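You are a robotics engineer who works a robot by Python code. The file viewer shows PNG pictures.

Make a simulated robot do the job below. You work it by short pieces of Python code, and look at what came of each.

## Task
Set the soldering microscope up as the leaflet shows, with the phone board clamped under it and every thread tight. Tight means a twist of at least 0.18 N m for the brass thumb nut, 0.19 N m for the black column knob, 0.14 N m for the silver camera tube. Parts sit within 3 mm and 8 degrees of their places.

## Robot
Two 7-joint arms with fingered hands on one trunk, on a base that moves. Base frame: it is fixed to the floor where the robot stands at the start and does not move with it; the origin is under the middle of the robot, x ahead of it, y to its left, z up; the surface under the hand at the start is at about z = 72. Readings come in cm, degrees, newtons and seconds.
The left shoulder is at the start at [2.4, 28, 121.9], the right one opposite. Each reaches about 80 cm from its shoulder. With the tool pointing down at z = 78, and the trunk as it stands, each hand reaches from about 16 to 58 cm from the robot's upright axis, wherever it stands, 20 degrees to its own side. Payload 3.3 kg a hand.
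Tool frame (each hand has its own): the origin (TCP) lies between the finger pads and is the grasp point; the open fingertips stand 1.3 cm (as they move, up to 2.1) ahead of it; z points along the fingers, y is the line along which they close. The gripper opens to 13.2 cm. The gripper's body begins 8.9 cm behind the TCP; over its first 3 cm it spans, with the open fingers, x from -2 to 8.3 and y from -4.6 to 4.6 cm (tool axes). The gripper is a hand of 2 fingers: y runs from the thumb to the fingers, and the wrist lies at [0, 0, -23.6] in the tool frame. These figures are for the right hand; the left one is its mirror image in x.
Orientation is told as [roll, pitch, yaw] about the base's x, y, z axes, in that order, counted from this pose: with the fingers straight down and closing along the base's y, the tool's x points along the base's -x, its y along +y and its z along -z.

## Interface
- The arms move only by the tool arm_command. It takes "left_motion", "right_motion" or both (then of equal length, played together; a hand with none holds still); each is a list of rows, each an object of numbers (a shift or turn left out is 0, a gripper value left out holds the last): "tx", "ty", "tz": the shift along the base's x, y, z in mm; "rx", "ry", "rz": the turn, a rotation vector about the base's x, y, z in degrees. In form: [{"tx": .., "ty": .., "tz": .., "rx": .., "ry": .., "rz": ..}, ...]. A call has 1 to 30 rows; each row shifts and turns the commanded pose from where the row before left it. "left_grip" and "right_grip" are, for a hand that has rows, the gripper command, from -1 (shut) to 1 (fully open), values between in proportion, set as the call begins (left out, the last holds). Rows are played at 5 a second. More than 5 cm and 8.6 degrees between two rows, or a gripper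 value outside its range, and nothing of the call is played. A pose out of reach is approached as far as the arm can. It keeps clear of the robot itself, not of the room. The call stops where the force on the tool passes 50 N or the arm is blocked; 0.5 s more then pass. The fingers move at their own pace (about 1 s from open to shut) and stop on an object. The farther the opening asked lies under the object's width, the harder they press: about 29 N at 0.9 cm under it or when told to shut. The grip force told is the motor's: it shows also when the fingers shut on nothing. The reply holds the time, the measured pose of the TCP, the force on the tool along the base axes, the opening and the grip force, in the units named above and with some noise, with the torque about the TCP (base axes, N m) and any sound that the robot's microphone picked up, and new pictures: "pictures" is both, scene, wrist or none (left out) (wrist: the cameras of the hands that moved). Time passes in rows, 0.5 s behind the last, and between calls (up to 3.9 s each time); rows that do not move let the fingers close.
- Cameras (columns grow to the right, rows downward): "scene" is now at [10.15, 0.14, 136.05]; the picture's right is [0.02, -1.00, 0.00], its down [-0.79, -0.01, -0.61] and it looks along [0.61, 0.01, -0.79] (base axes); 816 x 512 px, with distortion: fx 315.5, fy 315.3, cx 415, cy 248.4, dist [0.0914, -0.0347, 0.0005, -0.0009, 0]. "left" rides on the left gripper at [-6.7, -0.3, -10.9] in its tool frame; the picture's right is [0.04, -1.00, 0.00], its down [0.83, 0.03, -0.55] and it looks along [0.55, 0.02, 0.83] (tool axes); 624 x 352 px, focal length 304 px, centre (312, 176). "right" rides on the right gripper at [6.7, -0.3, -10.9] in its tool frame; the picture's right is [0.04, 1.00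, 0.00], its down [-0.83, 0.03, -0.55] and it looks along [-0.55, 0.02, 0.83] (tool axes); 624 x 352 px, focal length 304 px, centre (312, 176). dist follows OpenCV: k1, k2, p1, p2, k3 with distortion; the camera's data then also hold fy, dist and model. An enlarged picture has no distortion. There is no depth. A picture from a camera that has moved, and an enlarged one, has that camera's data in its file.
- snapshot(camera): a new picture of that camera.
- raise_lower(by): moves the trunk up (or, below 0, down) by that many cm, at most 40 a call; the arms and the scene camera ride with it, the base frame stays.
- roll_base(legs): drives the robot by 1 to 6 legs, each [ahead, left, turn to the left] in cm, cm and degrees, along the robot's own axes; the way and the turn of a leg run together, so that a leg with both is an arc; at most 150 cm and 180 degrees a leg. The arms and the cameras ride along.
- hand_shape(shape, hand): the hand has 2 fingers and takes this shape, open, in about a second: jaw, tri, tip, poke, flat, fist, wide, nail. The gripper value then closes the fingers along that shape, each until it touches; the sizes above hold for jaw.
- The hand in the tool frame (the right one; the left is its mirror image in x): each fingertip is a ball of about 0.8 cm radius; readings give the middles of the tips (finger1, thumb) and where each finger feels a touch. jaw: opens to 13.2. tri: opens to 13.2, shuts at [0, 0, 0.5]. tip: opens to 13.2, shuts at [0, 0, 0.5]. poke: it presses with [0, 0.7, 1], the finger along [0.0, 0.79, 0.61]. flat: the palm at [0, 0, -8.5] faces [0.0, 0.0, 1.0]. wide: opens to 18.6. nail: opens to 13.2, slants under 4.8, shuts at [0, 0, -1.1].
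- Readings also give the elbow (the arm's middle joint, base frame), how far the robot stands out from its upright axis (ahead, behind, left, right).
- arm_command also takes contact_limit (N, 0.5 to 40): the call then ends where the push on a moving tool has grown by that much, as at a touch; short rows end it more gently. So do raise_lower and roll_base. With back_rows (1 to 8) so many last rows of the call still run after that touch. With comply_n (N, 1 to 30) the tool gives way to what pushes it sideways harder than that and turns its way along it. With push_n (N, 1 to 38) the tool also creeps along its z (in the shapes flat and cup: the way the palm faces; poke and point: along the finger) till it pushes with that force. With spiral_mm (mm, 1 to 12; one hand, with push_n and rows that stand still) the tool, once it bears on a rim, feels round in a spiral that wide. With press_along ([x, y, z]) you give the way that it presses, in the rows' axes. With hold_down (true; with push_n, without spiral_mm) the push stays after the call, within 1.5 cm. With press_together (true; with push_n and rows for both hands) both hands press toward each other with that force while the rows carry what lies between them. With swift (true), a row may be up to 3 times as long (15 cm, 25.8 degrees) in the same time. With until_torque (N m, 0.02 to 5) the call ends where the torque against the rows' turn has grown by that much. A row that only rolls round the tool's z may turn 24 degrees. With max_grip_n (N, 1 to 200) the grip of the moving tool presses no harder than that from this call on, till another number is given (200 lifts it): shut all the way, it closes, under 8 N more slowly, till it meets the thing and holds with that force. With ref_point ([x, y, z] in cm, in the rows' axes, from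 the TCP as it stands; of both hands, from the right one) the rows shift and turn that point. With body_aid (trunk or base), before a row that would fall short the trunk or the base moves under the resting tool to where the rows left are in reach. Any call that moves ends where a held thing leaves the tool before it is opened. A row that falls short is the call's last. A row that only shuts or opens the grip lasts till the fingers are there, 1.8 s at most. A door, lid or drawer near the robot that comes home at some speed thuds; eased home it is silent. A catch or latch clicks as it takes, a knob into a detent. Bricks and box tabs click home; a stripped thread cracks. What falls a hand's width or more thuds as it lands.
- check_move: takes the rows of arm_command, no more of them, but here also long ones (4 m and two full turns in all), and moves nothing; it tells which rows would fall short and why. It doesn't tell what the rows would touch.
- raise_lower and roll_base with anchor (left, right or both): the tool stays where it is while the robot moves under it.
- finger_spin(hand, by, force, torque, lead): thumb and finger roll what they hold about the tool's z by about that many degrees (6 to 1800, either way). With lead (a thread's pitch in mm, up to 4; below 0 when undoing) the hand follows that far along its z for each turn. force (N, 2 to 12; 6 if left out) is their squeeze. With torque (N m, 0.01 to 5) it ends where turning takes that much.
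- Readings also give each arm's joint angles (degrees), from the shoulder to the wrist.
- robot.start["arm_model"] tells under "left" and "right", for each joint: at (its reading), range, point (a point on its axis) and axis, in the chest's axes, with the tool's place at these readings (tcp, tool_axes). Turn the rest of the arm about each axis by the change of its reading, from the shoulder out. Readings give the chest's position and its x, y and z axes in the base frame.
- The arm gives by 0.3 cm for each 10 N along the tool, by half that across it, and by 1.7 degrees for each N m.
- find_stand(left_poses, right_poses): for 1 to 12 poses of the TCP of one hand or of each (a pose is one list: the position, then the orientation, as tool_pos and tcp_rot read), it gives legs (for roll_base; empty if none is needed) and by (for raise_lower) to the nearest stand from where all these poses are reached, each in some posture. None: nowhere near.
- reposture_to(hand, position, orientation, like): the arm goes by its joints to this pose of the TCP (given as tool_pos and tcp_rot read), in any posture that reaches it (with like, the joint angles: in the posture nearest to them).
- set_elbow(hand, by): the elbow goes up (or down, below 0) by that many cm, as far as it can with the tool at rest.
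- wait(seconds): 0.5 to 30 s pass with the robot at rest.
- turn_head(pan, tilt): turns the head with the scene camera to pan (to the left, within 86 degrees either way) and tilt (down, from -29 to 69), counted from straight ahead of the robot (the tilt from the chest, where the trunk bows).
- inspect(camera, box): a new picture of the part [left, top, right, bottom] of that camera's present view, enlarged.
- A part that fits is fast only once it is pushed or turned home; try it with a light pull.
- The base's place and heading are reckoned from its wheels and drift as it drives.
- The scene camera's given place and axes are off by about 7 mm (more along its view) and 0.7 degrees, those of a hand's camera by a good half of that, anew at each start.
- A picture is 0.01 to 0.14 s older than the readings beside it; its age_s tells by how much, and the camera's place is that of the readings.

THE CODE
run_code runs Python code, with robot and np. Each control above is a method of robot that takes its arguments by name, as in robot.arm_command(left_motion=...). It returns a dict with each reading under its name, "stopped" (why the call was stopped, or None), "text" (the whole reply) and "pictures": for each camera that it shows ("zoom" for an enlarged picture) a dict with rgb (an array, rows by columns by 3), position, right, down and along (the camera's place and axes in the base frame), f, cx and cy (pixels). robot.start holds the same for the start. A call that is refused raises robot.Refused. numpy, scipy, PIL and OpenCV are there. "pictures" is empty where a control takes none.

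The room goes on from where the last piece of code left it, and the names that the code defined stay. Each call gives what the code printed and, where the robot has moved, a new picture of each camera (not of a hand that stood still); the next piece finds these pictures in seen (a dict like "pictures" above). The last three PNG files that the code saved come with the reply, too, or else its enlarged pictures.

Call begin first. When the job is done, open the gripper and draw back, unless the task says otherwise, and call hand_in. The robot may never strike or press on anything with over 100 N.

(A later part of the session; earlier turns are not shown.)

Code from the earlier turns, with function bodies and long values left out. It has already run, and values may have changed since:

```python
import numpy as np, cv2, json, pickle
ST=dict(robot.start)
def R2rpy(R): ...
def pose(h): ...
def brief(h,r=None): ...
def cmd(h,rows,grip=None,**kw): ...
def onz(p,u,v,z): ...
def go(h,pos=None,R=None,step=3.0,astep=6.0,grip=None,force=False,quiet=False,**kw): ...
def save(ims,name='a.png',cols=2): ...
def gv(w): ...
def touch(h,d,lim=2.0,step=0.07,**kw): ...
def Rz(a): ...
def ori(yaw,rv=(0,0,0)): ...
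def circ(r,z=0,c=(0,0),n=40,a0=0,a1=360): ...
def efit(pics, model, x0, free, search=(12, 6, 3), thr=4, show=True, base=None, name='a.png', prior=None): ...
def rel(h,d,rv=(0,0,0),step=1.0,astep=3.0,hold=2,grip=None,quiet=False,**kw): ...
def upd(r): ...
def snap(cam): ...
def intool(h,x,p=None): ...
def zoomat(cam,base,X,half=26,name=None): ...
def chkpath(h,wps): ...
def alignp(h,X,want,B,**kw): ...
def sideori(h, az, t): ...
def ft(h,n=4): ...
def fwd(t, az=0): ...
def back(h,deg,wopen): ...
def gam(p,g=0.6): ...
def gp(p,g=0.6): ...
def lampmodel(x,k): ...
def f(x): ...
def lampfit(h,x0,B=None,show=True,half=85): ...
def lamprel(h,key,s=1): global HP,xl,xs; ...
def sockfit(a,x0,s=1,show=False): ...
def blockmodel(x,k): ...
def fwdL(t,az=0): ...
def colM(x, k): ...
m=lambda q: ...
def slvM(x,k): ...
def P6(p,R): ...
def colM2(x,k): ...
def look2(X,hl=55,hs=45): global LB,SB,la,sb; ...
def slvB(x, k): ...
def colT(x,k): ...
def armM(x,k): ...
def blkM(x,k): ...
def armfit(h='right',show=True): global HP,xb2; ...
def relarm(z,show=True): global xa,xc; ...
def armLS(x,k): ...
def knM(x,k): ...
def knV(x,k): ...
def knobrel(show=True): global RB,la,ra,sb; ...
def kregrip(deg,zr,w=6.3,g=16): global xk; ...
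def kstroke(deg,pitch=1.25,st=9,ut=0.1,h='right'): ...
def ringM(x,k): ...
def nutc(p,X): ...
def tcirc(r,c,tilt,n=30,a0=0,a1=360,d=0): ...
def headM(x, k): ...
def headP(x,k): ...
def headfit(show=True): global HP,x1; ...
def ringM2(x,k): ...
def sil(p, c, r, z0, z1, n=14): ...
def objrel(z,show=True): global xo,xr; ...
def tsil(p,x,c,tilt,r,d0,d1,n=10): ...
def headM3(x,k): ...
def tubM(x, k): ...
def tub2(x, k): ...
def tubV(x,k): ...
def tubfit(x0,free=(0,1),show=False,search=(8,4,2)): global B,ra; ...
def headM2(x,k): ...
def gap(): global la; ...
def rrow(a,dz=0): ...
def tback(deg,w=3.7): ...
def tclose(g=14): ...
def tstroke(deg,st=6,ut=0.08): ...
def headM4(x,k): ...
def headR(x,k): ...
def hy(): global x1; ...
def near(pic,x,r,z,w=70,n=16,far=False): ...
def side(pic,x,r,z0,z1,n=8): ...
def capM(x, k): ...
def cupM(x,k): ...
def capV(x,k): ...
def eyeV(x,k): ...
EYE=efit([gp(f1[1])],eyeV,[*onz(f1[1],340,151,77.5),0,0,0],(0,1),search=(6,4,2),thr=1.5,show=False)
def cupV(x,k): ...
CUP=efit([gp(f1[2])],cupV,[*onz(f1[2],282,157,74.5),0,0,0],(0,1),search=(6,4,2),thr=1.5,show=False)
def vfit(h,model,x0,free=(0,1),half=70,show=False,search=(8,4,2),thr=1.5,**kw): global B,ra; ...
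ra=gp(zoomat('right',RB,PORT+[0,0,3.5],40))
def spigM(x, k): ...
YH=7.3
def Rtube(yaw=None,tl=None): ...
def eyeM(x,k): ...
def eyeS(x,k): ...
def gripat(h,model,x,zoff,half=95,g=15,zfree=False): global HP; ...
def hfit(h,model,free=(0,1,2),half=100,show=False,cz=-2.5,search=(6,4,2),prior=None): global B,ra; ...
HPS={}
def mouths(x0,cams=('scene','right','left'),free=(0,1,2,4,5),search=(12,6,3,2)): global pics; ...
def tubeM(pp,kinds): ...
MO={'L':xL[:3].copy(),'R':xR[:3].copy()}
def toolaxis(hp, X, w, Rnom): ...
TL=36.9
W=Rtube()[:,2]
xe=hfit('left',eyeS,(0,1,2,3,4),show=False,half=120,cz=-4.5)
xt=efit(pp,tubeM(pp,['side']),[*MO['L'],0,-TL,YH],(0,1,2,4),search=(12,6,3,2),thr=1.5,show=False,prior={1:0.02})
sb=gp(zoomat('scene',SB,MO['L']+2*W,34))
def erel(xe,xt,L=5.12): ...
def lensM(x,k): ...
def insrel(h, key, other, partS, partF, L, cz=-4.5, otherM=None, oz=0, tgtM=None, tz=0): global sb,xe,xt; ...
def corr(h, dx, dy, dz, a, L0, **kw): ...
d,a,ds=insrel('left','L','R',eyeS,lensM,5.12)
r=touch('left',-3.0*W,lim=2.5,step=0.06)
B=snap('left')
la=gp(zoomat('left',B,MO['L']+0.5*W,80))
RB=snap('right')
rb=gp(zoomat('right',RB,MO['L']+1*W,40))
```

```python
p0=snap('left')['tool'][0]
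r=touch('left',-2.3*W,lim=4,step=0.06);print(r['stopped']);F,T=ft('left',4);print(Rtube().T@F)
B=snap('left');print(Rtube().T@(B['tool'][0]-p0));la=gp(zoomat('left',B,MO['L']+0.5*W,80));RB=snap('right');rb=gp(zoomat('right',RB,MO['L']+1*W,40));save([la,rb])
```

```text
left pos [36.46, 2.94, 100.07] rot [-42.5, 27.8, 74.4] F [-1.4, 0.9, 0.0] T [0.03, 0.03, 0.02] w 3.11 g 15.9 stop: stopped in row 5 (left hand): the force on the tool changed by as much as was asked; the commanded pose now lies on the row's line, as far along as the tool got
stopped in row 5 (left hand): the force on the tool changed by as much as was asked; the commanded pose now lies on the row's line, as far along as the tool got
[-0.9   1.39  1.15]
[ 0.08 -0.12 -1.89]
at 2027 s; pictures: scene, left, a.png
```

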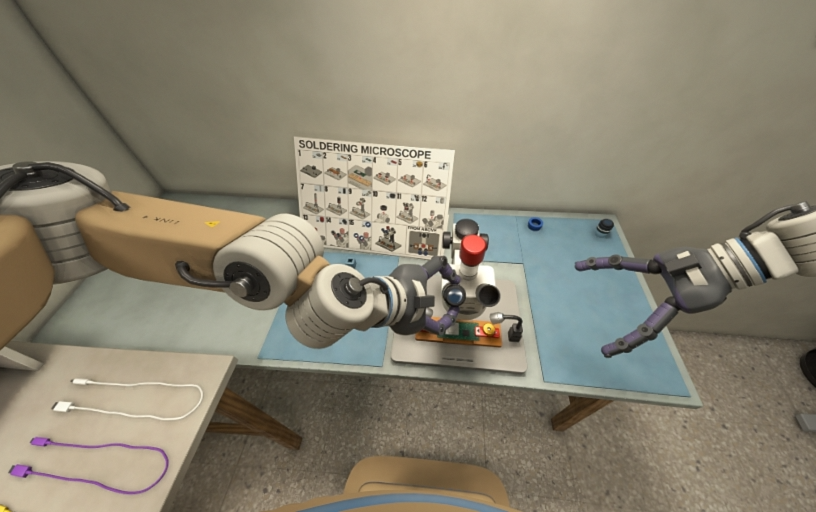

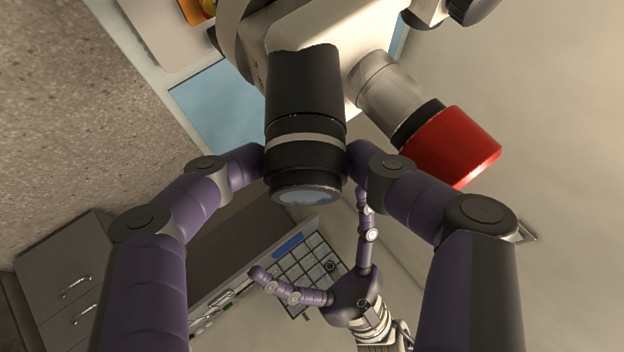

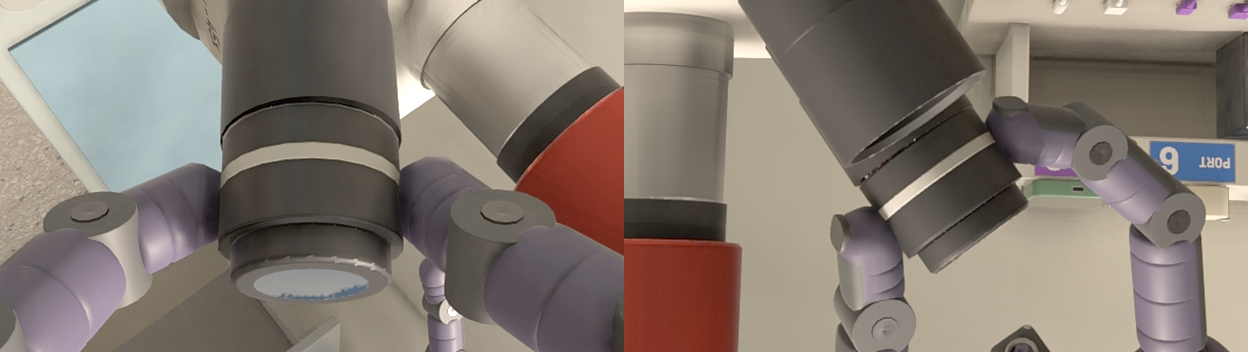

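```python
r=cmd('left',[{'tx':0}]*7,push_n=4,press_along=[float(v) for v in -W]);brief('left')
r=cmd('left',[{'tx':0}]*6,gv(4.6));brief('left')
Rn=pose('left')[1]
rel('left',-6*Rn[:,2],step=0.6,contact_limit=2.5)
B=snap('left');la=gp(zoomat('left',B,MO['L']+0.5*W,50));RB=snap('right');rb=gp(zoomat('right',RB,MO['L']+1*W,40));save([la,rb])
```

```text
left pos [36.45, 3.0, 100.11] rot [-42.4, 27.9, 74.3] F [-4.0, 2.8, 3.8] T [0.0, 0.08, -0.01] w 3.12 g 16.0 stop: None
left pos [36.42, 3.03, 100.12] rot [-42.5, 27.9, 74.3] F [0.6, 0.0, -0.1] T [-0.01, 0.0, 0.01] w 4.54 g 0.2 stop: None
left pos [33.32, 6.16, 103.79] rot [-42.5, 27.9, 74.3] F [0.0, -0.1, 0.1] T [0.02, -0.01, -0.02] w 4.54 g 0.0 stop: None
at 2035 s; pictures: scene, left, a.png
```

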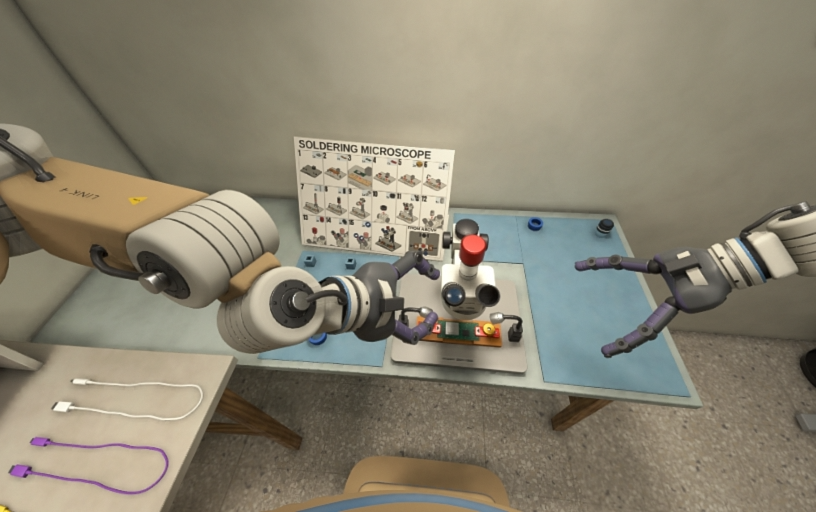

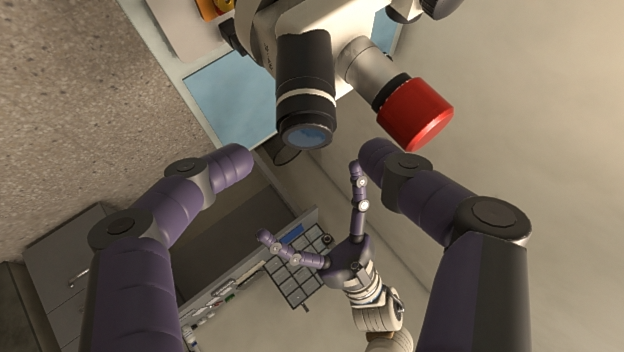

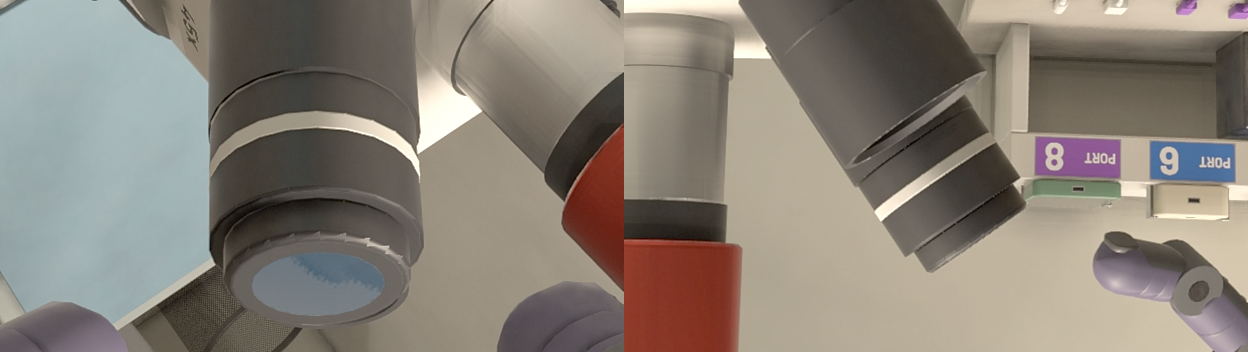

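```python
go('left',[30,22,108],sideori('left',YH-90,25),step=1.5,astep=4)
go('left',[26,44,108],ori(97.3),step=2,astep=4)
go('right',[42,-22,106],ori(130),step=1.5,astep=4,grip=gv(5.4))
x,y,h=ST['robot x, y, heading'];d=Rz(-h)@np.array([13.5-x,-12-y,0])
r=upd(robot.roll_base(legs=[[0,float(d[1]),0],[float(d[0]),0,0]]));print(r['stopped'],ST['robot x, y, heading'],ST['stands out']);brief('left');brief('right')
upd(robot.turn_head(pan=-15,tilt=48))
go('right',[66,-28,104],fwd(30,0),step=2,astep=4)
r=upd(robot.raise_lower(by=112.5-ST['chest position'][2]));print(r['stopped']);brief('left');brief('right')
go('right',[77,-27,87],fwd(38,0),step=1.5,astep=4)
F1=snap('right');Pe=onz(F1,429,94,77.62)
f1=[gp(zoomat('right',F1,X,42)) for X in(EYE[:3]-[0,0,1.5],CUP[:3]-[0,0,1])];save(f1)
```

```text
left pos [29.93, 21.81, 108.06] rot [0.1, 25.2, 97.3] F [-0.2, -0.2, 0.6] T [0.0, 0.01, 0.03] w 4.52 g 0.0 stop: None
left pos [25.88, 44.25, 107.78] rot [0.0, -0.1, 97.3] F [-0.1, -0.2, 0.1] T [-0.01, -0.05, 0.02] w 4.52 g 0.0 stop: None
right pos [42.04, -21.95, 106.21] rot [-0.1, -0.1, 130.0] F [0.3, 0.1, -0.2] T [-0.03, 0.01, 0.0] w 5.32 g 0.1 stop: None
None [13.36, -11.85, 6.4] [46.8, 29.8, 59.4, 49.3]
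left pos [40.79, 31.07, 107.85] rot [0.0, -0.1, 97.0] F [0.0, -0.2, 0.1] T [0.03, -0.05, -0.02] w 4.52 g 0.0 stop: None
right pos [56.64, -35.17, 106.11] rot [-0.2, 0.1, 129.9] F [-0.2, 0.2, -0.2] T [-0.01, -0.02, -0.01] w 5.32 g 0.0 stop: None
right pos [65.87, -27.84, 104.12] rot [0.1, 29.7, -180.1] F [-0.5, 0.0, -0.4] T [0.02, 0.01, -0.02] w 5.32 g 0.1 stop: None
None
left pos [40.89, 31.28, 89.52] rot [-0.1, -0.1, 97.0] F [0.5, 0.1, -0.3] T [0.03, 0.0, 0.0] w 4.52 g 0.1 stop: None
right pos [66.05, -27.99, 85.69] rot [0.0, 29.7, -180.1] F [-0.4, 0.2, -0.4] T [0.01, 0.0, 0.02] w 5.32 g 0.1 stop: None
right pos [77.02, -26.87, 86.94] rot [0.0, 38.3, -180.0] F [0.2, 0.0, 0.7] T [0.01, -0.01, -0.01] w 5.32 g 0.1 stop: None
at 2058 s; pictures: scene, right, left, a.png
```

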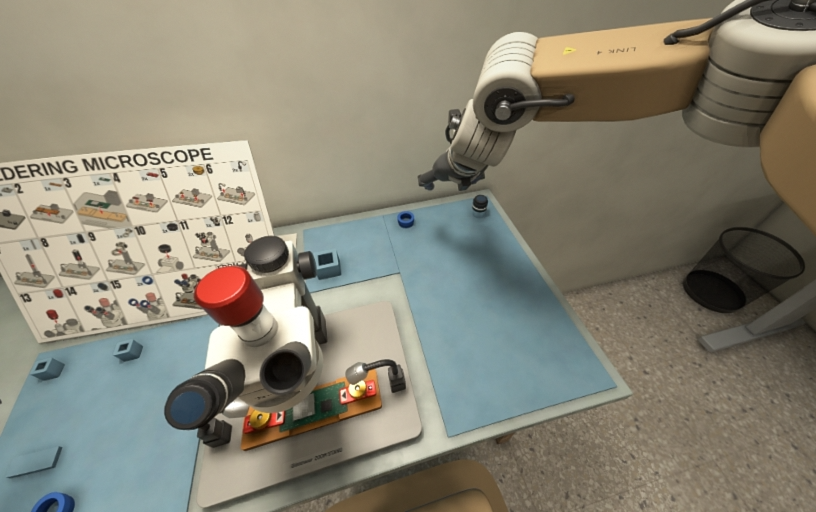

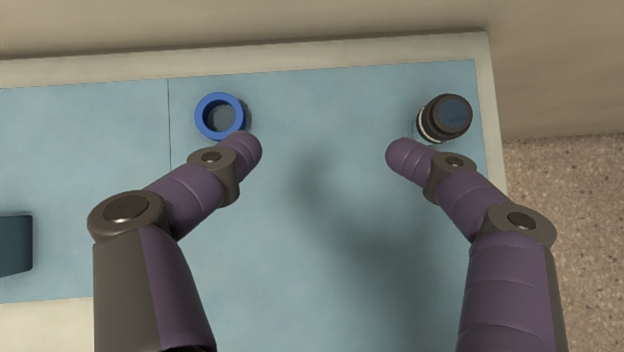

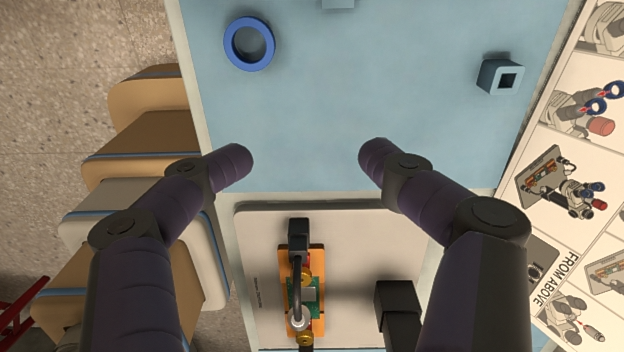

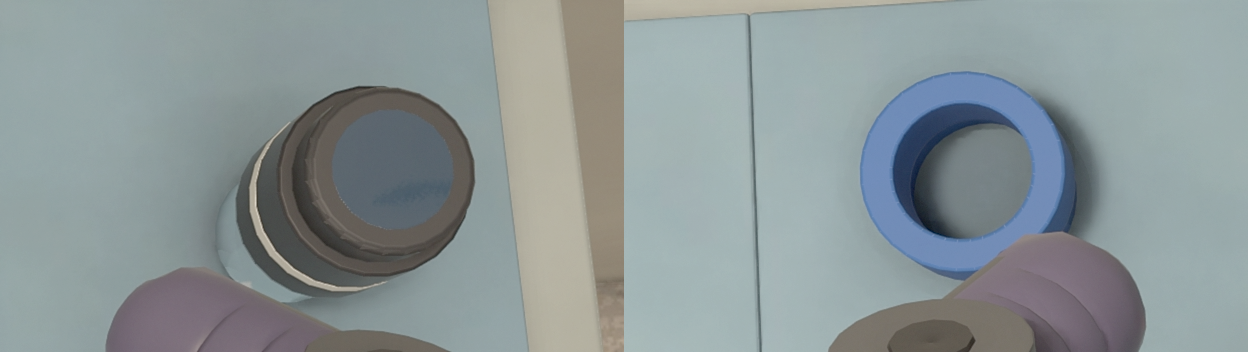

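```python
EYE=efit([f1[0]],eyeV,[*onz(f1[0],392,169,77.62),0,0,0],(0,1),search=(6,4,2),thr=1.5,show=False)
CUP=efit([f1[1]],cupV,[*onz(f1[1],339,171,74.55),0,0,0],(0,1),search=(6,4,2),thr=1.5,show=False)
R=fwd(35,0);G=np.r_[CUP[:2],74.0]
chkpath('right',[(G+[0,0,5]-0.45*R[:,2],R),(G-0.45*R[:,2],R),(G+[0,0,5],R),([55,-27,82],fwd(35,20)),([48,-27,80],fwd(35,20)),([48,-27,74.3],fwd(35,20))])
go('right',G+[0,0,4]-0.45*R[:,2],R,step=1.2,astep=3,grip=gv(5.4),contact_limit=3)
CUP=vfit('right',cupV,CUP,search=(14,8,4,2));CUP=vfit('right',cupV,CUP,free=(0,1,2),show=True,search=(4,2))
```

```text
efit [ 81.84 -36.9   77.62   0.     0.     0.  ] n 30 med 0.26 inl 1.0
efit [ 81.79 -18.45  74.55   0.     0.     0.  ] n 63 med 0.46 inl 1.0
right hand would fall short: row 4, 10 (row 4: joint 3 at its end (1 is at the shoulder); short by 1.7 cm and 0.0 degrees; another posture of the arm reaches the last pose; with body_aid the robot looks for a place from which the rows are in reach)
right pos [81.57, -18.45, 78.22] rot [0.0, 34.8, -179.9] F [-0.3, -0.5, 0.3] T [-0.01, 0.01, 0.03] w 5.32 g 0.1 stop: None
efit [ 81.86 -18.44  74.55   0.     0.     0.  ] n 66 med 0.46 inl 1.0
 in tool [-1.77  0.1   3.23]
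efit [ 81.85 -18.43  74.68   0.     0.     0.  ] n 66 med 0.36 inl 1.0
 in tool [-1.71  0.1   3.12]
at 2064 s; pictures: scene, right, a.png
```

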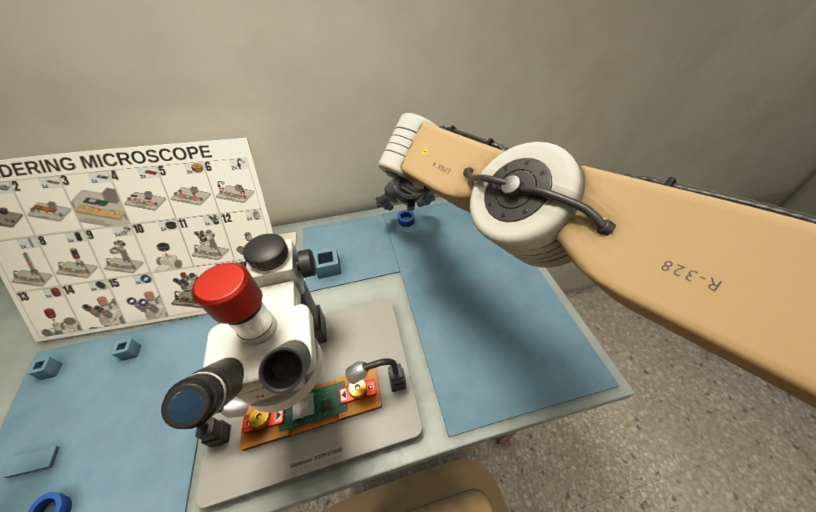

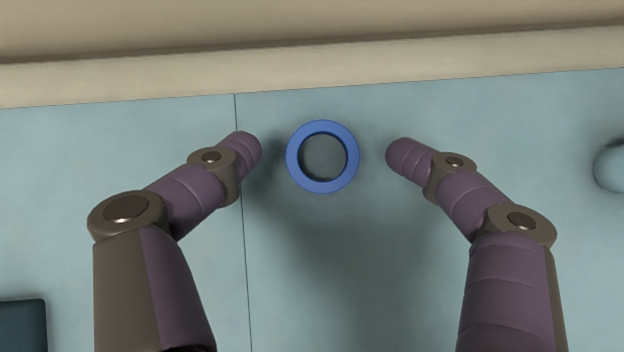

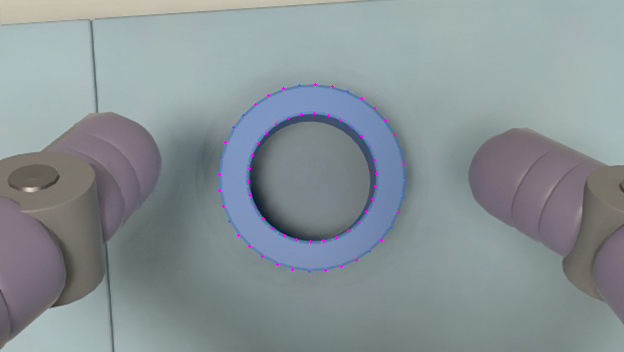

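```python
G=np.r_[CUP[:2],74.05]
for t in(40,44,48):
    R=fwd(t,0);print(t,end=' ')
    if chkpath('right',[(G+[0,0,3]-0.45*R[:,2],R),(G-0.45*R[:,2]+[0.3,0,-0.4],R),(G+[0,0,5],R),([60,-27,82],fwd(t,10)),([56,-27,80],fwd(t,20)),([56,-27,74.0],fwd(t,20))]): break
print(ST['chest axes'],ST['right_joint angles'])
```

```text
40 every row is in reach
[[0.9922, 0.1124, -0.0534], [-0.1126, 0.9936, -0.0018], [0.0528, 0.0078, 0.9986]] [85.1, -15.6, -134.0, 13.5, -45.1, 10.4, -124.0]
at 2064 s; pictures: scene
```

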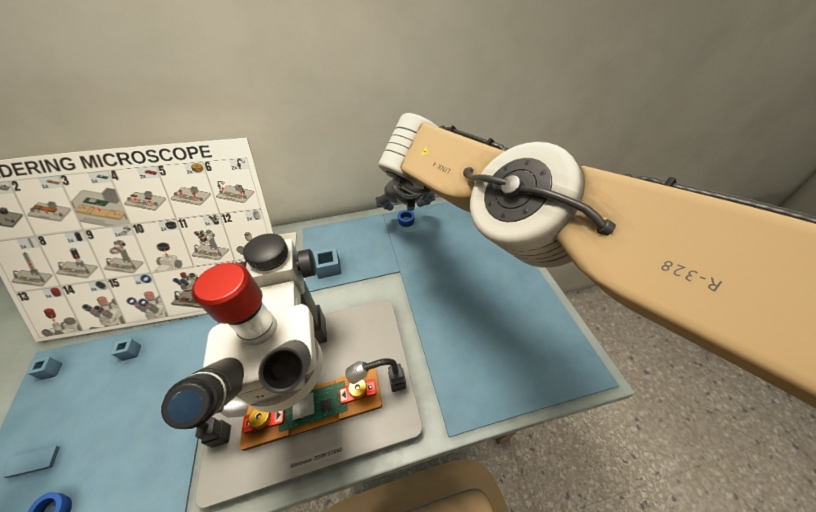

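```python
R=fwd(40,0);CUP[2]=74.6
go('right',G+[0,0,2.5]-0.45*R[:,2],R,step=0.8,astep=2,contact_limit=3)
CUP=gripat('right',cupV,CUP,-0.55,half=70);save(efit.ov)
r=cmd('right',[{'tx':0}]*10,-1,max_grip_n=3);brief('right');print(ST['right_fingertips'])
r=cmd('right',[{'tx':0}]*4,-1,max_grip_n=9);brief('right')
zg=snap('right')['tool'][0][2]
rel('right',[-0.5,0,3],step=0.4,contact_limit=4)
for az in(40,60,75): print(az,end=' ');chkpath('right',[([62,-27,82],fwd(40,20)),([48,-25,80],fwd(40,az)),([48,-25,74],fwd(40,az))])
```

```text
right pos [81.46, -18.42, 77.13] rot [0.0, 40.2, 180.0] F [0.0, -0.2, -0.3] T [0.02, -0.04, 0.02] w 5.32 g 0.0 stop: None
 in tool [-1.13  0.08  2.11]
[ 81.78 -18.64  74.6 ] [ 0.21 -0.11 -2.55]
 in tool [ 0.43 -0.14  0.06]
[ 81.75 -18.54  74.6 ] [0.08 0.11 0.03]
 in tool [ 0.31 -0.02 -0.  ]
[ 81.85 -18.55  74.6 ] [-0.05 -0.01 -0.  ]
right pos [81.72, -18.45, 74.53] rot [0.0, 40.3, 179.9] F [0.4, -0.5, 0.3] T [-0.04, 0.0, 0.02] w 3.68 g 2.7 stop: None
[[0.03, 2.61, 0.5], [-0.04, -2.75, 0.48]]
right pos [81.72, -18.45, 74.53] rot [0.0, 40.3, 179.9] F [0.2, -1.6, -0.7] T [-0.01, 0.0, -0.05] w 3.59 g 9.3 stop: None
right pos [81.23, -18.56, 77.68] rot [-0.1, 40.3, 179.9] F [0.1, -1.1, 0.5] T [-0.01, -0.01, -0.01] w 3.58 g 9.1 stop: None
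40 right hand would fall short: row 4, 6 (row 4: joint 4 at its end (1 is at the shoulder); short by 0.9 cm and 1.0 degrees; another posture of the arm reaches the last pose; with body_aid the robot looks for a place from which the rows are in reach)
60 right hand would fall short: row 4, 5, 6 (row 4: joint 3, 7 at its end (1 is at the shoulder); short by 2.3 cm and 6.0 degrees; another posture of the arm reaches the last pose; with body_aid the robot looks for a place from which the rows are in reach)
75 right hand would fall short: row 4, 5, 6 (row 4: joint 3, 7 at its end (1 is at the shoulder); short by 5.3 cm and 20.0 degrees; another posture of the arm reaches the last pose; with body_aid the robot looks for a place from which the rows are in reach)
at 2075 s; pictures: scene, right, a.png
```

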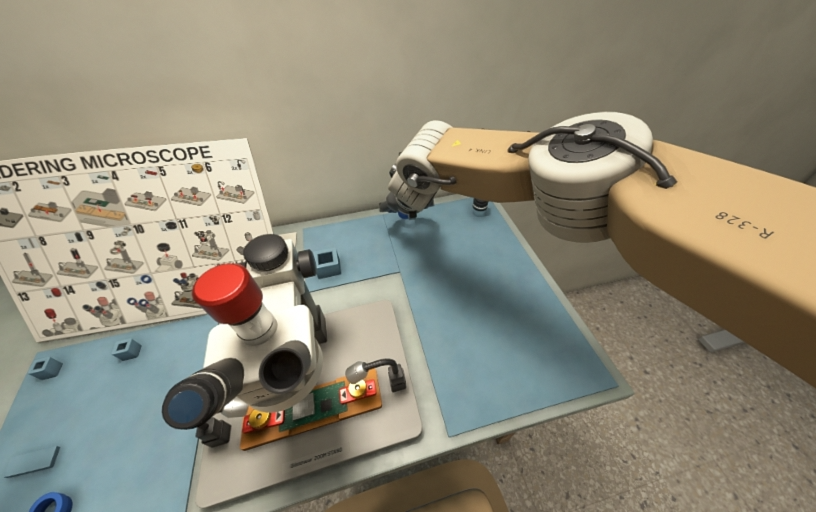

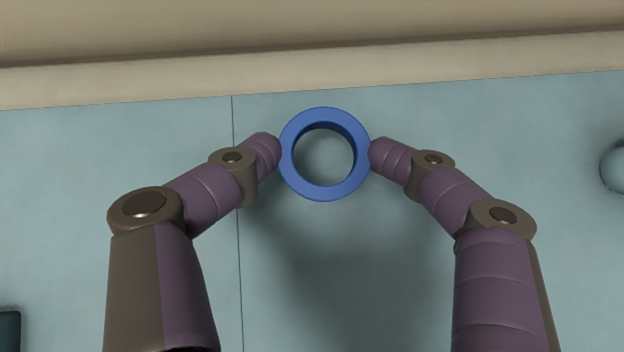

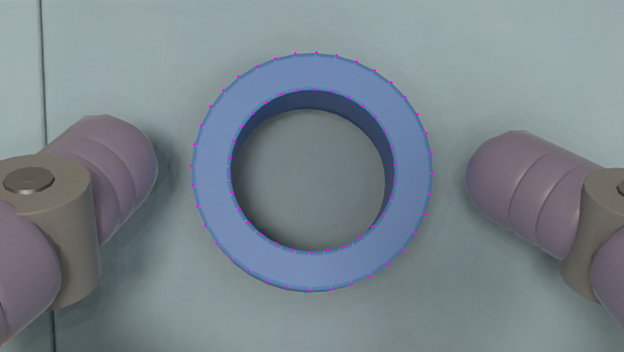

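```python
ok=False
for X in(50,52,54,56):
    for az in(30,20):
        print(X,az,end=' ')
        if chkpath('right',[([64,-25,81],fwd(40,15)),([X,-23,79],fwd(40,az)),([X,-23,74],fwd(40,az)),([X,-23,82],fwd(40,az))]): ok=True;break
    if ok: break
go('right',[64,-25,81],fwd(40,15),step=1.5,astep=3)
go('right',[X,-23,79],fwd(40,az),step=1.5,astep=3)
go('right',[X,-23,75.2],fwd(40,az),step=0.8,contact_limit=2.5)
r=touch('right',[0,0,-1.1],lim=1.8,step=0.05);print(r['stopped'],snap('right')['tool'][0],zg)
```

```text
50 30 every row is in reach
right pos [64.06, -24.97, 81.1] rot [-0.3, 40.1, -165.0] F [0.5, -0.5, 0.2] T [0.0, 0.0, 0.02] w 3.58 g 9.0 stop: None
right pos [49.84, -22.97, 78.76] rot [0.5, 39.7, -149.6] F [0.6, 0.9, -0.5] T [0.04, 0.0, -0.03] w 3.58 g 8.8 stop: None
right pos [49.94, -23.17, 75.35] rot [0.0, 39.8, -150.3] F [-0.2, 0.2, 0.1] T [0.0, 0.0, -0.03] w 3.58 g 9.1 stop: None
right pos [50.03, -23.14, 74.61] rot [-0.1, 40.0, -150.2] F [0.6, -0.3, 1.3] T [-0.02, -0.02, -0.01] w 3.56 g 9.0 stop: stopped in row 22 (right hand): the force on the tool changed by as much as was asked; the commanded pose now lies on the row's line, as far along as the tool got
stopped in row 22 (right hand): the force on the tool changed by as much as was asked; the commanded pose now lies on the row's line, as far along as the tool got [ 49.87 -23.05  74.28] 74.38551171133209
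at 2089 s; pictures: scene, right
```

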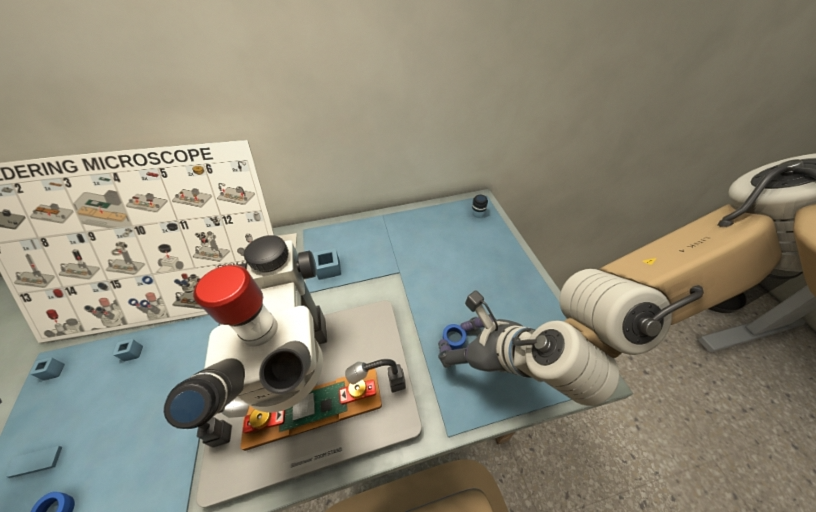

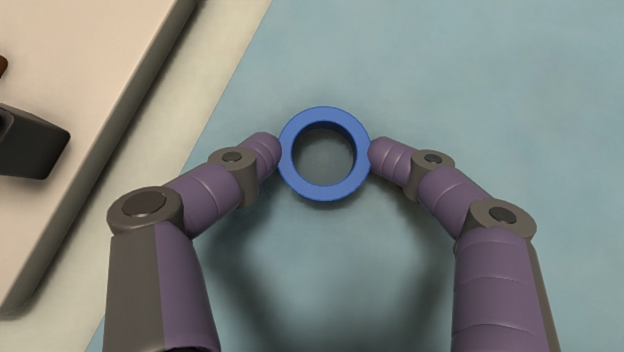

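```python
r=cmd('right',[{'tx':0}]*6,gv(5.4));brief('right')
rel('right',[0,0,6],step=0.8,contact_limit=3)
CUPR=vfit('right',cupV,[50.1,-22.9,74.6,0,0,0],search=(14,8,4,2))
Rp=sideori('right',0,35);G=np.r_[EYE[:2],75.85]
chkpath('right',[([60,-30,88],ori(170)),([64,-32,88],ori(90)),([68,-35,87],sideori('right',20,15)),(G-7*Rp[:,2]+[0,0,1],Rp),(G-0.45*Rp[:,2],Rp),(G+[0,0,6],Rp),([62,-33,92],sideori('right',50,35)),([55,-28,95],sideori('right',97,35))])
```

```text
right pos [49.94, -23.0, 74.42] rot [-0.1, 40.0, -150.2] F [-0.1, -0.1, -0.3] T [-0.06, -0.04, 0.02] w 5.4 g 0.1 stop: None
right pos [49.99, -23.18, 80.41] rot [-0.1, 40.0, -150.2] F [-0.4, -0.2, 0.2] T [-0.02, -0.02, 0.01] w 5.39 g 0.0 stop: None
efit [ 49.96 -22.97  74.6    0.     0.     0.  ] n 66 med 0.23 inl 1.0
 in tool [-3.47  0.    4.51]
every row is in reach
at 2095 s; pictures: scene, right, 2972_zoom.png
```

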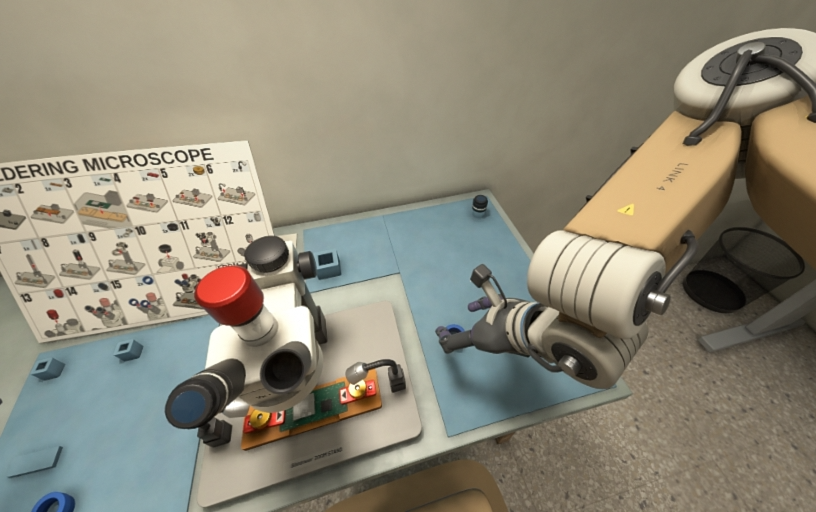

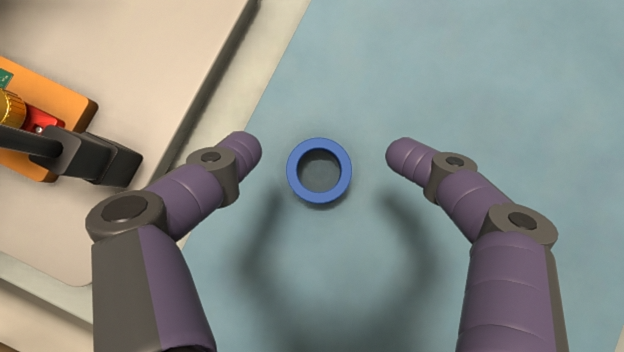

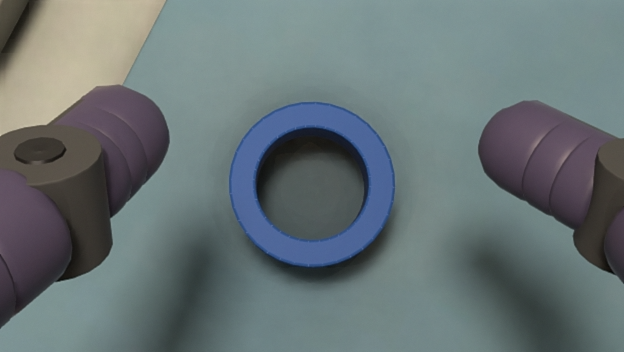

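```python
go('right',[60,-30,88],ori(170),step=1.5,astep=5,grip=gv(5.2))
go('right',[64,-32,88],ori(90),step=1.5,astep=7)
go('right',[68,-35,87],sideori('right',20,15),step=1.5,astep=7)
go('right',G-7*Rp[:,2]+[0,0,1],Rp,step=1.2,astep=4,contact_limit=3)
xe=vfit('right',eyeS,EYE[:6],half=80,search=(14,8,4,2),show=True)
```

```text
right pos [60.0, -29.95, 87.71] rot [0.0, 0.2, 170.1] F [0.0, -0.6, -0.5] T [-0.03, 0.01, -0.03] w 5.18 g 0.0 stop: None
right pos [63.95, -32.08, 88.12] rot [0.2, 0.1, 90.0] F [-0.3, 0.7, -0.2] T [-0.01, -0.03, -0.02] w 5.18 g 0.0 stop: None
right pos [67.9, -35.09, 86.98] rot [-0.2, -15.1, 19.8] F [-0.2, -0.3, 0.2] T [-0.02, 0.02, 0.01] w 5.18 g 0.0 stop: None
right pos [77.92, -36.79, 82.76] rot [-0.1, -35.0, -0.1] F [-0.5, -0.3, 0.3] T [-0.01, -0.03, -0.01] w 5.18 g 0.0 stop: None
efit [ 81.72 -36.82  77.62   0.     0.     0.  ] n 120 med 0.58 inl 0.92
 in tool [-0.36 -0.18  6.37]
at 2109 s; pictures: scene, right, a.png
```

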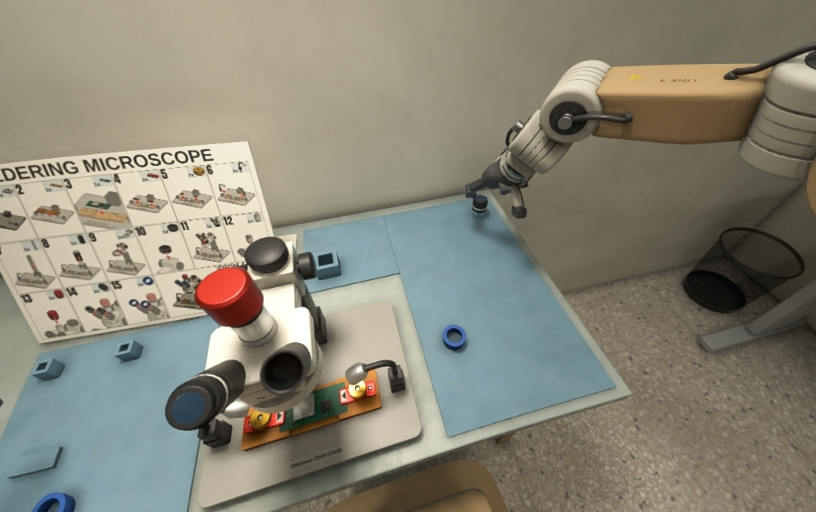

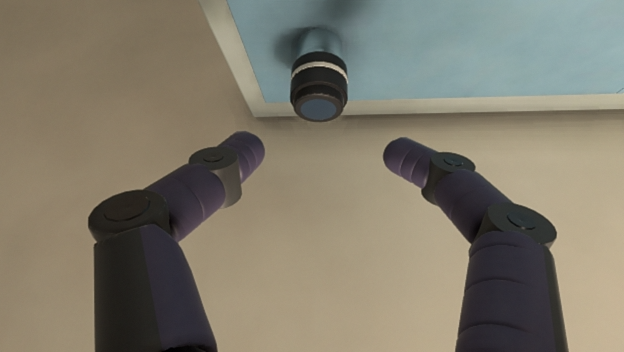

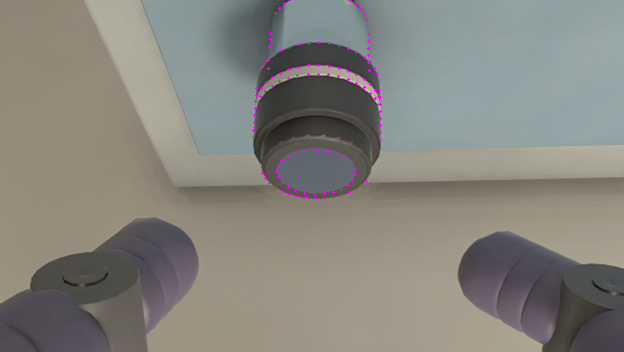

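```python
G=np.array([81.78,-36.84,75.85])
alignp('right',G+[0,0,2.5],[0,-0.03,0.45],B,step=0.8,contact_limit=2.5)
xe=vfit('right',eyeS,xe,half=95,free=(0,1,2),search=(6,4,2))
alignp('right',np.r_[(G[:2]+xe[:2])/2,75.85],[0,-0.03,0.45],B,step=0.4,contact_limit=2.5)
xe=vfit('right',eyeS,xe,half=110,free=(0,1,2),search=(6,4,2),show=True);P0,Rt=B['tool'];print(xe[:3]+[0,0,-1.8]-(P0+Rt@[0,-0.03,0.45]),G-(P0+Rt@[0,-0.03,0.45]))
```

```text
right pos [81.8, -37.02, 78.87] rot [-0.1, -35.0, -0.1] F [-0.3, 0.0, -0.3] T [-0.01, -0.02, -0.01] w 5.18 g 0.1 stop: None
efit [ 81.79 -36.83  77.57   0.     0.     0.  ] n 114 med 0.48 inl 0.94
 in tool [0.54 0.07 1.11]
right pos [81.56, -36.74, 76.11] rot [-0.1, -35.0, -0.1] F [0.4, 0.5, -0.4] T [0.01, -0.02, 0.01] w 5.18 g 0.0 stop: None
efit [ 81.86 -36.96  77.58   0.     0.     0.  ] n 118 med 0.68 inl 0.81
 in tool [-1.08 -0.13 -1.02]
[ 0.04 -0.09  0.03] [-0.04  0.03  0.09]
at 2114 s; pictures: scene, right, a.png
```

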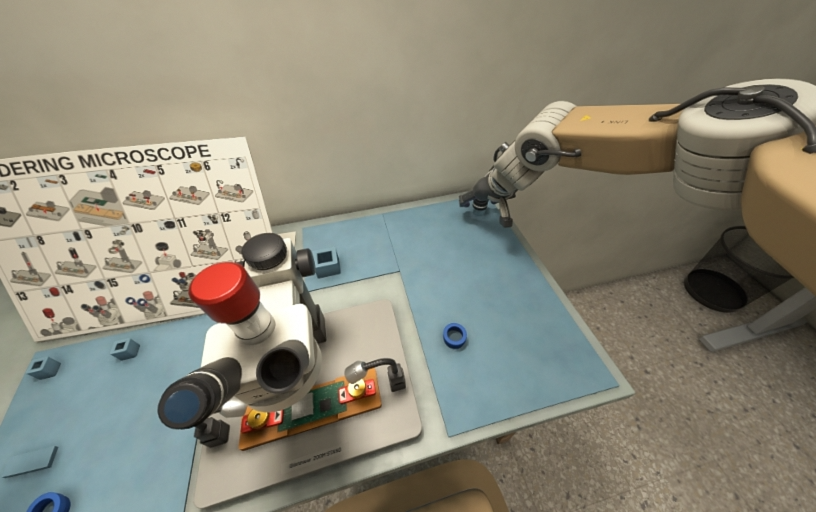

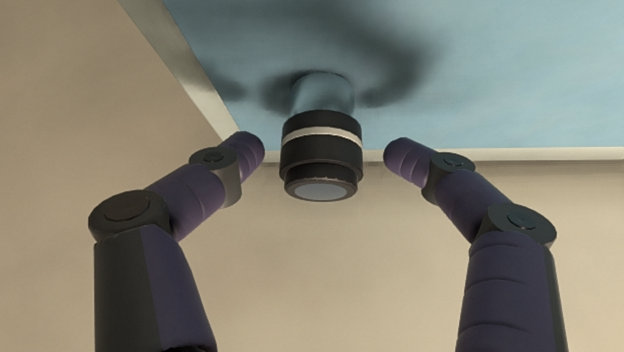

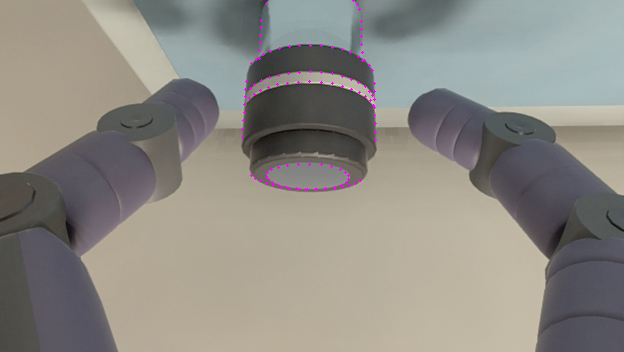

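```python
r=cmd('right',[{'tx':0}]*10,-1,max_grip_n=3);brief('right');print(ST['right_fingertips'])
r=cmd('right',[{'tx':0}]*4,-1,max_grip_n=16);brief('right')
HPS['right']=intool('right',xe,snap('right'));xe=hfit('right',eyeS,(0,1,2))
rel('right',[0,0,3],step=0.4,contact_limit=4);print(ft('right',3))
xe=hfit('right',eyeS,(0,1,2,3,4),show=True)
go('right',[64,-33,91],sideori('right',50,35),step=1.5,astep=4)
go('right',[55,-30,93],sideori('right',97,35),step=1.5,astep=4)
r=upd(robot.raise_lower(by=130-ST['chest position'][2]));brief('left');brief('right')
x,y,h=ST['robot x, y, heading'];d=Rz(-h)@np.array([-1.5-x,-1-y,0])
r=upd(robot.roll_base(legs=[[float(d[0]),0,0],[0,float(d[1]),0]]));print(r['stopped'],ST['robot x, y, heading'],ST['stands out']);brief('left');brief('right')
upd(robot.turn_head(pan=0,tilt=50))
xe=hfit('right',eyeS,(0,1,2,3,4),show=False)
```

```text
right pos [81.56, -36.75, 76.11] rot [-0.1, -35.0, -0.1] F [-0.3, 0.1, -0.5] T [-0.01, 0.03, 0.02] w 3.25 g 2.9 stop: None
[[0.03, 2.31, 0.46], [-0.08, -2.62, 0.45]]
right pos [81.56, -36.75, 76.09] rot [-0.1, -35.0, -0.1] F [0.3, -0.1, -0.3] T [-0.03, -0.02, -0.01] w 3.04 g 16.1 stop: None
efit [ 81.75 -36.92  77.66   0.     0.     0.  ] n 127 med 0.67 inl 0.86
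 in tool [-1.05 -0.07 -1.15] axis [-0.58 -0.   -0.82]
right pos [81.69, -36.97, 79.19] rot [-0.1, -35.0, -0.1] F [0.1, 0.1, -1.2] T [-0.03, 0.0, 0.01] w 3.04 g 15.5 stop: None
(array([-0.43, -0.03, -0.77]), array([0.02, 0.01, 0.01]))
efit [ 81.77 -37.04  80.74   0.08  -0.71   0.01] n 132 med 0.64 inl 0.75
 in tool [-1.03 -0.06 -1.13] axis [-0.56 -0.   -0.83]
right pos [63.81, -32.99, 91.06] rot [0.0, -35.2, 50.1] F [0.3, -0.1, -1.8] T [0.01, 0.02, -0.02] w 3.03 g 16.0 stop: None
right pos [55.18, -30.08, 93.0] rot [0.3, -34.9, 97.0] F [-0.1, -0.4, -0.9] T [0.0, -0.02, -0.01] w 3.04 g 15.6 stop: None
left pos [40.91, 31.28, 106.89] rot [0.0, -0.2, 97.0] F [0.5, 0.1, -0.6] T [0.01, -0.03, 0.01] w 4.52 g 0.1 stop: None
right pos [55.22, -30.06, 110.27] rot [0.4, -34.9, 96.9] F [0.8, 0.2, -0.3] T [-0.01, -0.01, 0.05] w 3.04 g 15.9 stop: None
None [-1.14, -1.47, 6.4] [46.1, 30.4, 59.8, 56.7]
left pos [26.42, 41.85, 106.8] rot [0.0, -0.1, 96.9] F [0.1, 0.4, 0.6] T [0.0, 0.03, -0.02] w 4.52 g 0.0 stop: None
right pos [40.38, -19.43, 110.4] rot [0.3, -34.8, 96.8] F [0.3, -0.7, -1.0] T [0.02, -0.01, 0.07] w 3.04 g 16.4 stop: None
efit [ 40.21 -19.27 111.76  -0.37  -0.11  97.23] n 130 med 0.68 inl 0.7
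 in tool [-1.06 -0.02 -1.12] axis [-0.57  0.01 -0.82]
at 2134 s; pictures: scene, right, left, a.png
```

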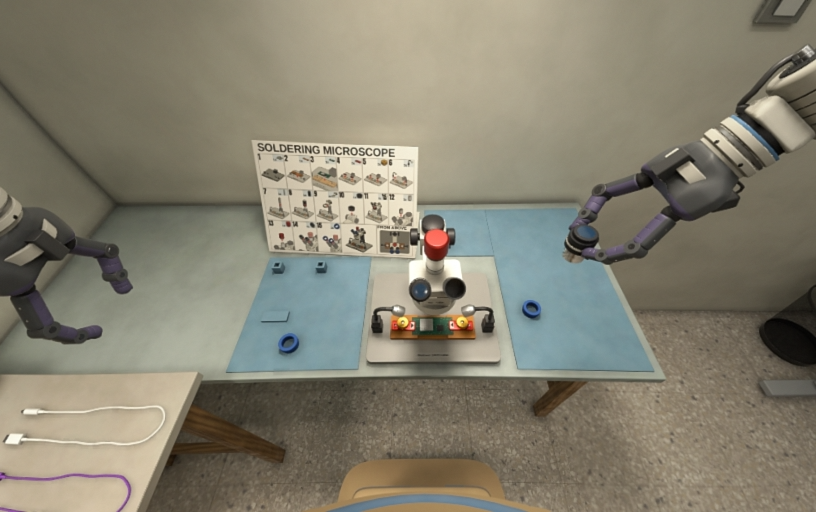

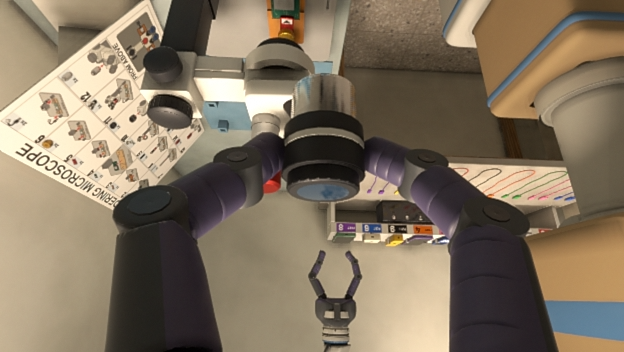

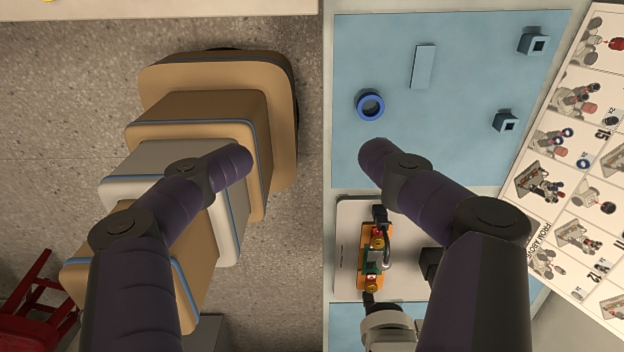

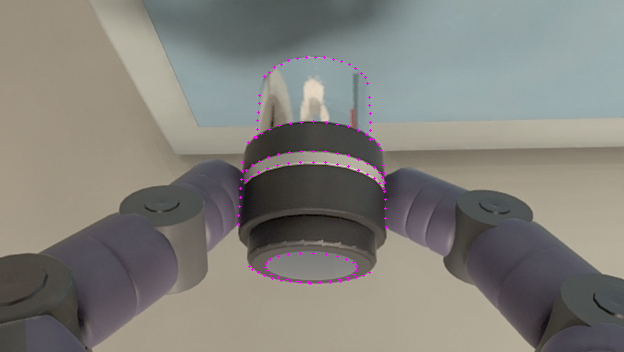

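```python
SB=snap('scene');sb=gp(zoomat('scene',SB,(MO['L']+MO['R'])/2+1*W,30));pp=[sb];save([sb]);
TL=36.5
xR=efit(pp,tubeM(pp,['front']),[*onz(SB,456,289,99.17),0,-TL,YH],(0,1),search=(24,12,6,3),thr=1.5,show=False);o=efit.ov[0]
xLl=efit(pp,lensM,[*onz(SB,419,291,99.17+2.92*W[2]),0,-TL,YH],(0,1),search=(24,12,6,3),thr=1.5,show=False);save([np.maximum(o,efit.ov[0])])
mL=xLl[:3]-2.92*W;print(mL,xR[:3],np.degrees(np.arctan2(*(mL-xR[:3])[1::-1]))-90,np.linalg.norm(mL-xR[:3]))
```

```text
efit [ 37.87  -2.93  99.17   0.   -36.5    7.3 ] n 54 med 0.86 inl 0.94
efit [ 35.44   2.6  101.51   0.   -36.5    7.3 ] n 89 med 0.36 inl 0.96
[37.17  2.82 99.17] [37.87 -2.93 99.17] 6.856921042966064 5.799052468845761
at 2134 s; pictures: a.png
```

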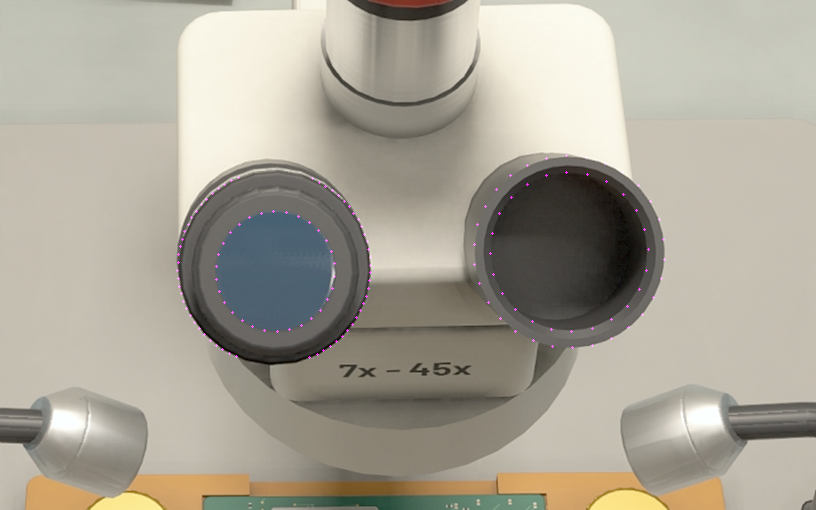

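```python
YH=6.9;W=Rtube()[:,2];MO={'L':mL.copy(),'R':xR[:3].copy()}
Ri=Rtube()@Rz(-YH)@sideori('right',YH+90,35)
pT,RT=toolaxis(HPS['right'],MO['R']+(5.12+2)*W,W,Ri);print(pT,R2rpy(RT))
ok=chkpath('right',[(pT+[0,-9,2],RT),(pT,RT),(pT-4.5*W,RT),(pT-4.5*W-6*RT[:,2],RT)])
if ok:
    go('right',pT+[0,-9,2],RT,step=1.2,astep=3)
    go('right',pT,RT,step=1.0,contact_limit=2.5)
    d,a,ds=insrel('right','R','L',eyeS,lensM,5.12,otherM=lensM,oz=2.92)
```

```text
[ 34.56  -3.57 103.65] [-41.26 -27.57 119.  ]
every row is in reach
right pos [34.72, -12.45, 105.7] rot [-41.0, -28.0, 119.2] F [0.2, 0.6, -0.7] T [0.01, -0.01, 0.0] w 3.06 g 15.9 stop: None
right pos [34.36, -3.53, 103.76] rot [-41.2, -27.2, 118.8] F [-0.2, 0.1, -1.3] T [-0.03, 0.03, 0.0] w 3.06 g 16.7 stop: None
 in tool [-1.17  0.01 -0.95] axis [-0.58  0.01 -0.81]
tip in tube frame [-0.18  0.19  2.29] axis err deg [-0.24  1.08]
scene: tip [-0.17  0.33  2.28]
at 2142 s; pictures: scene, right, a.png
```

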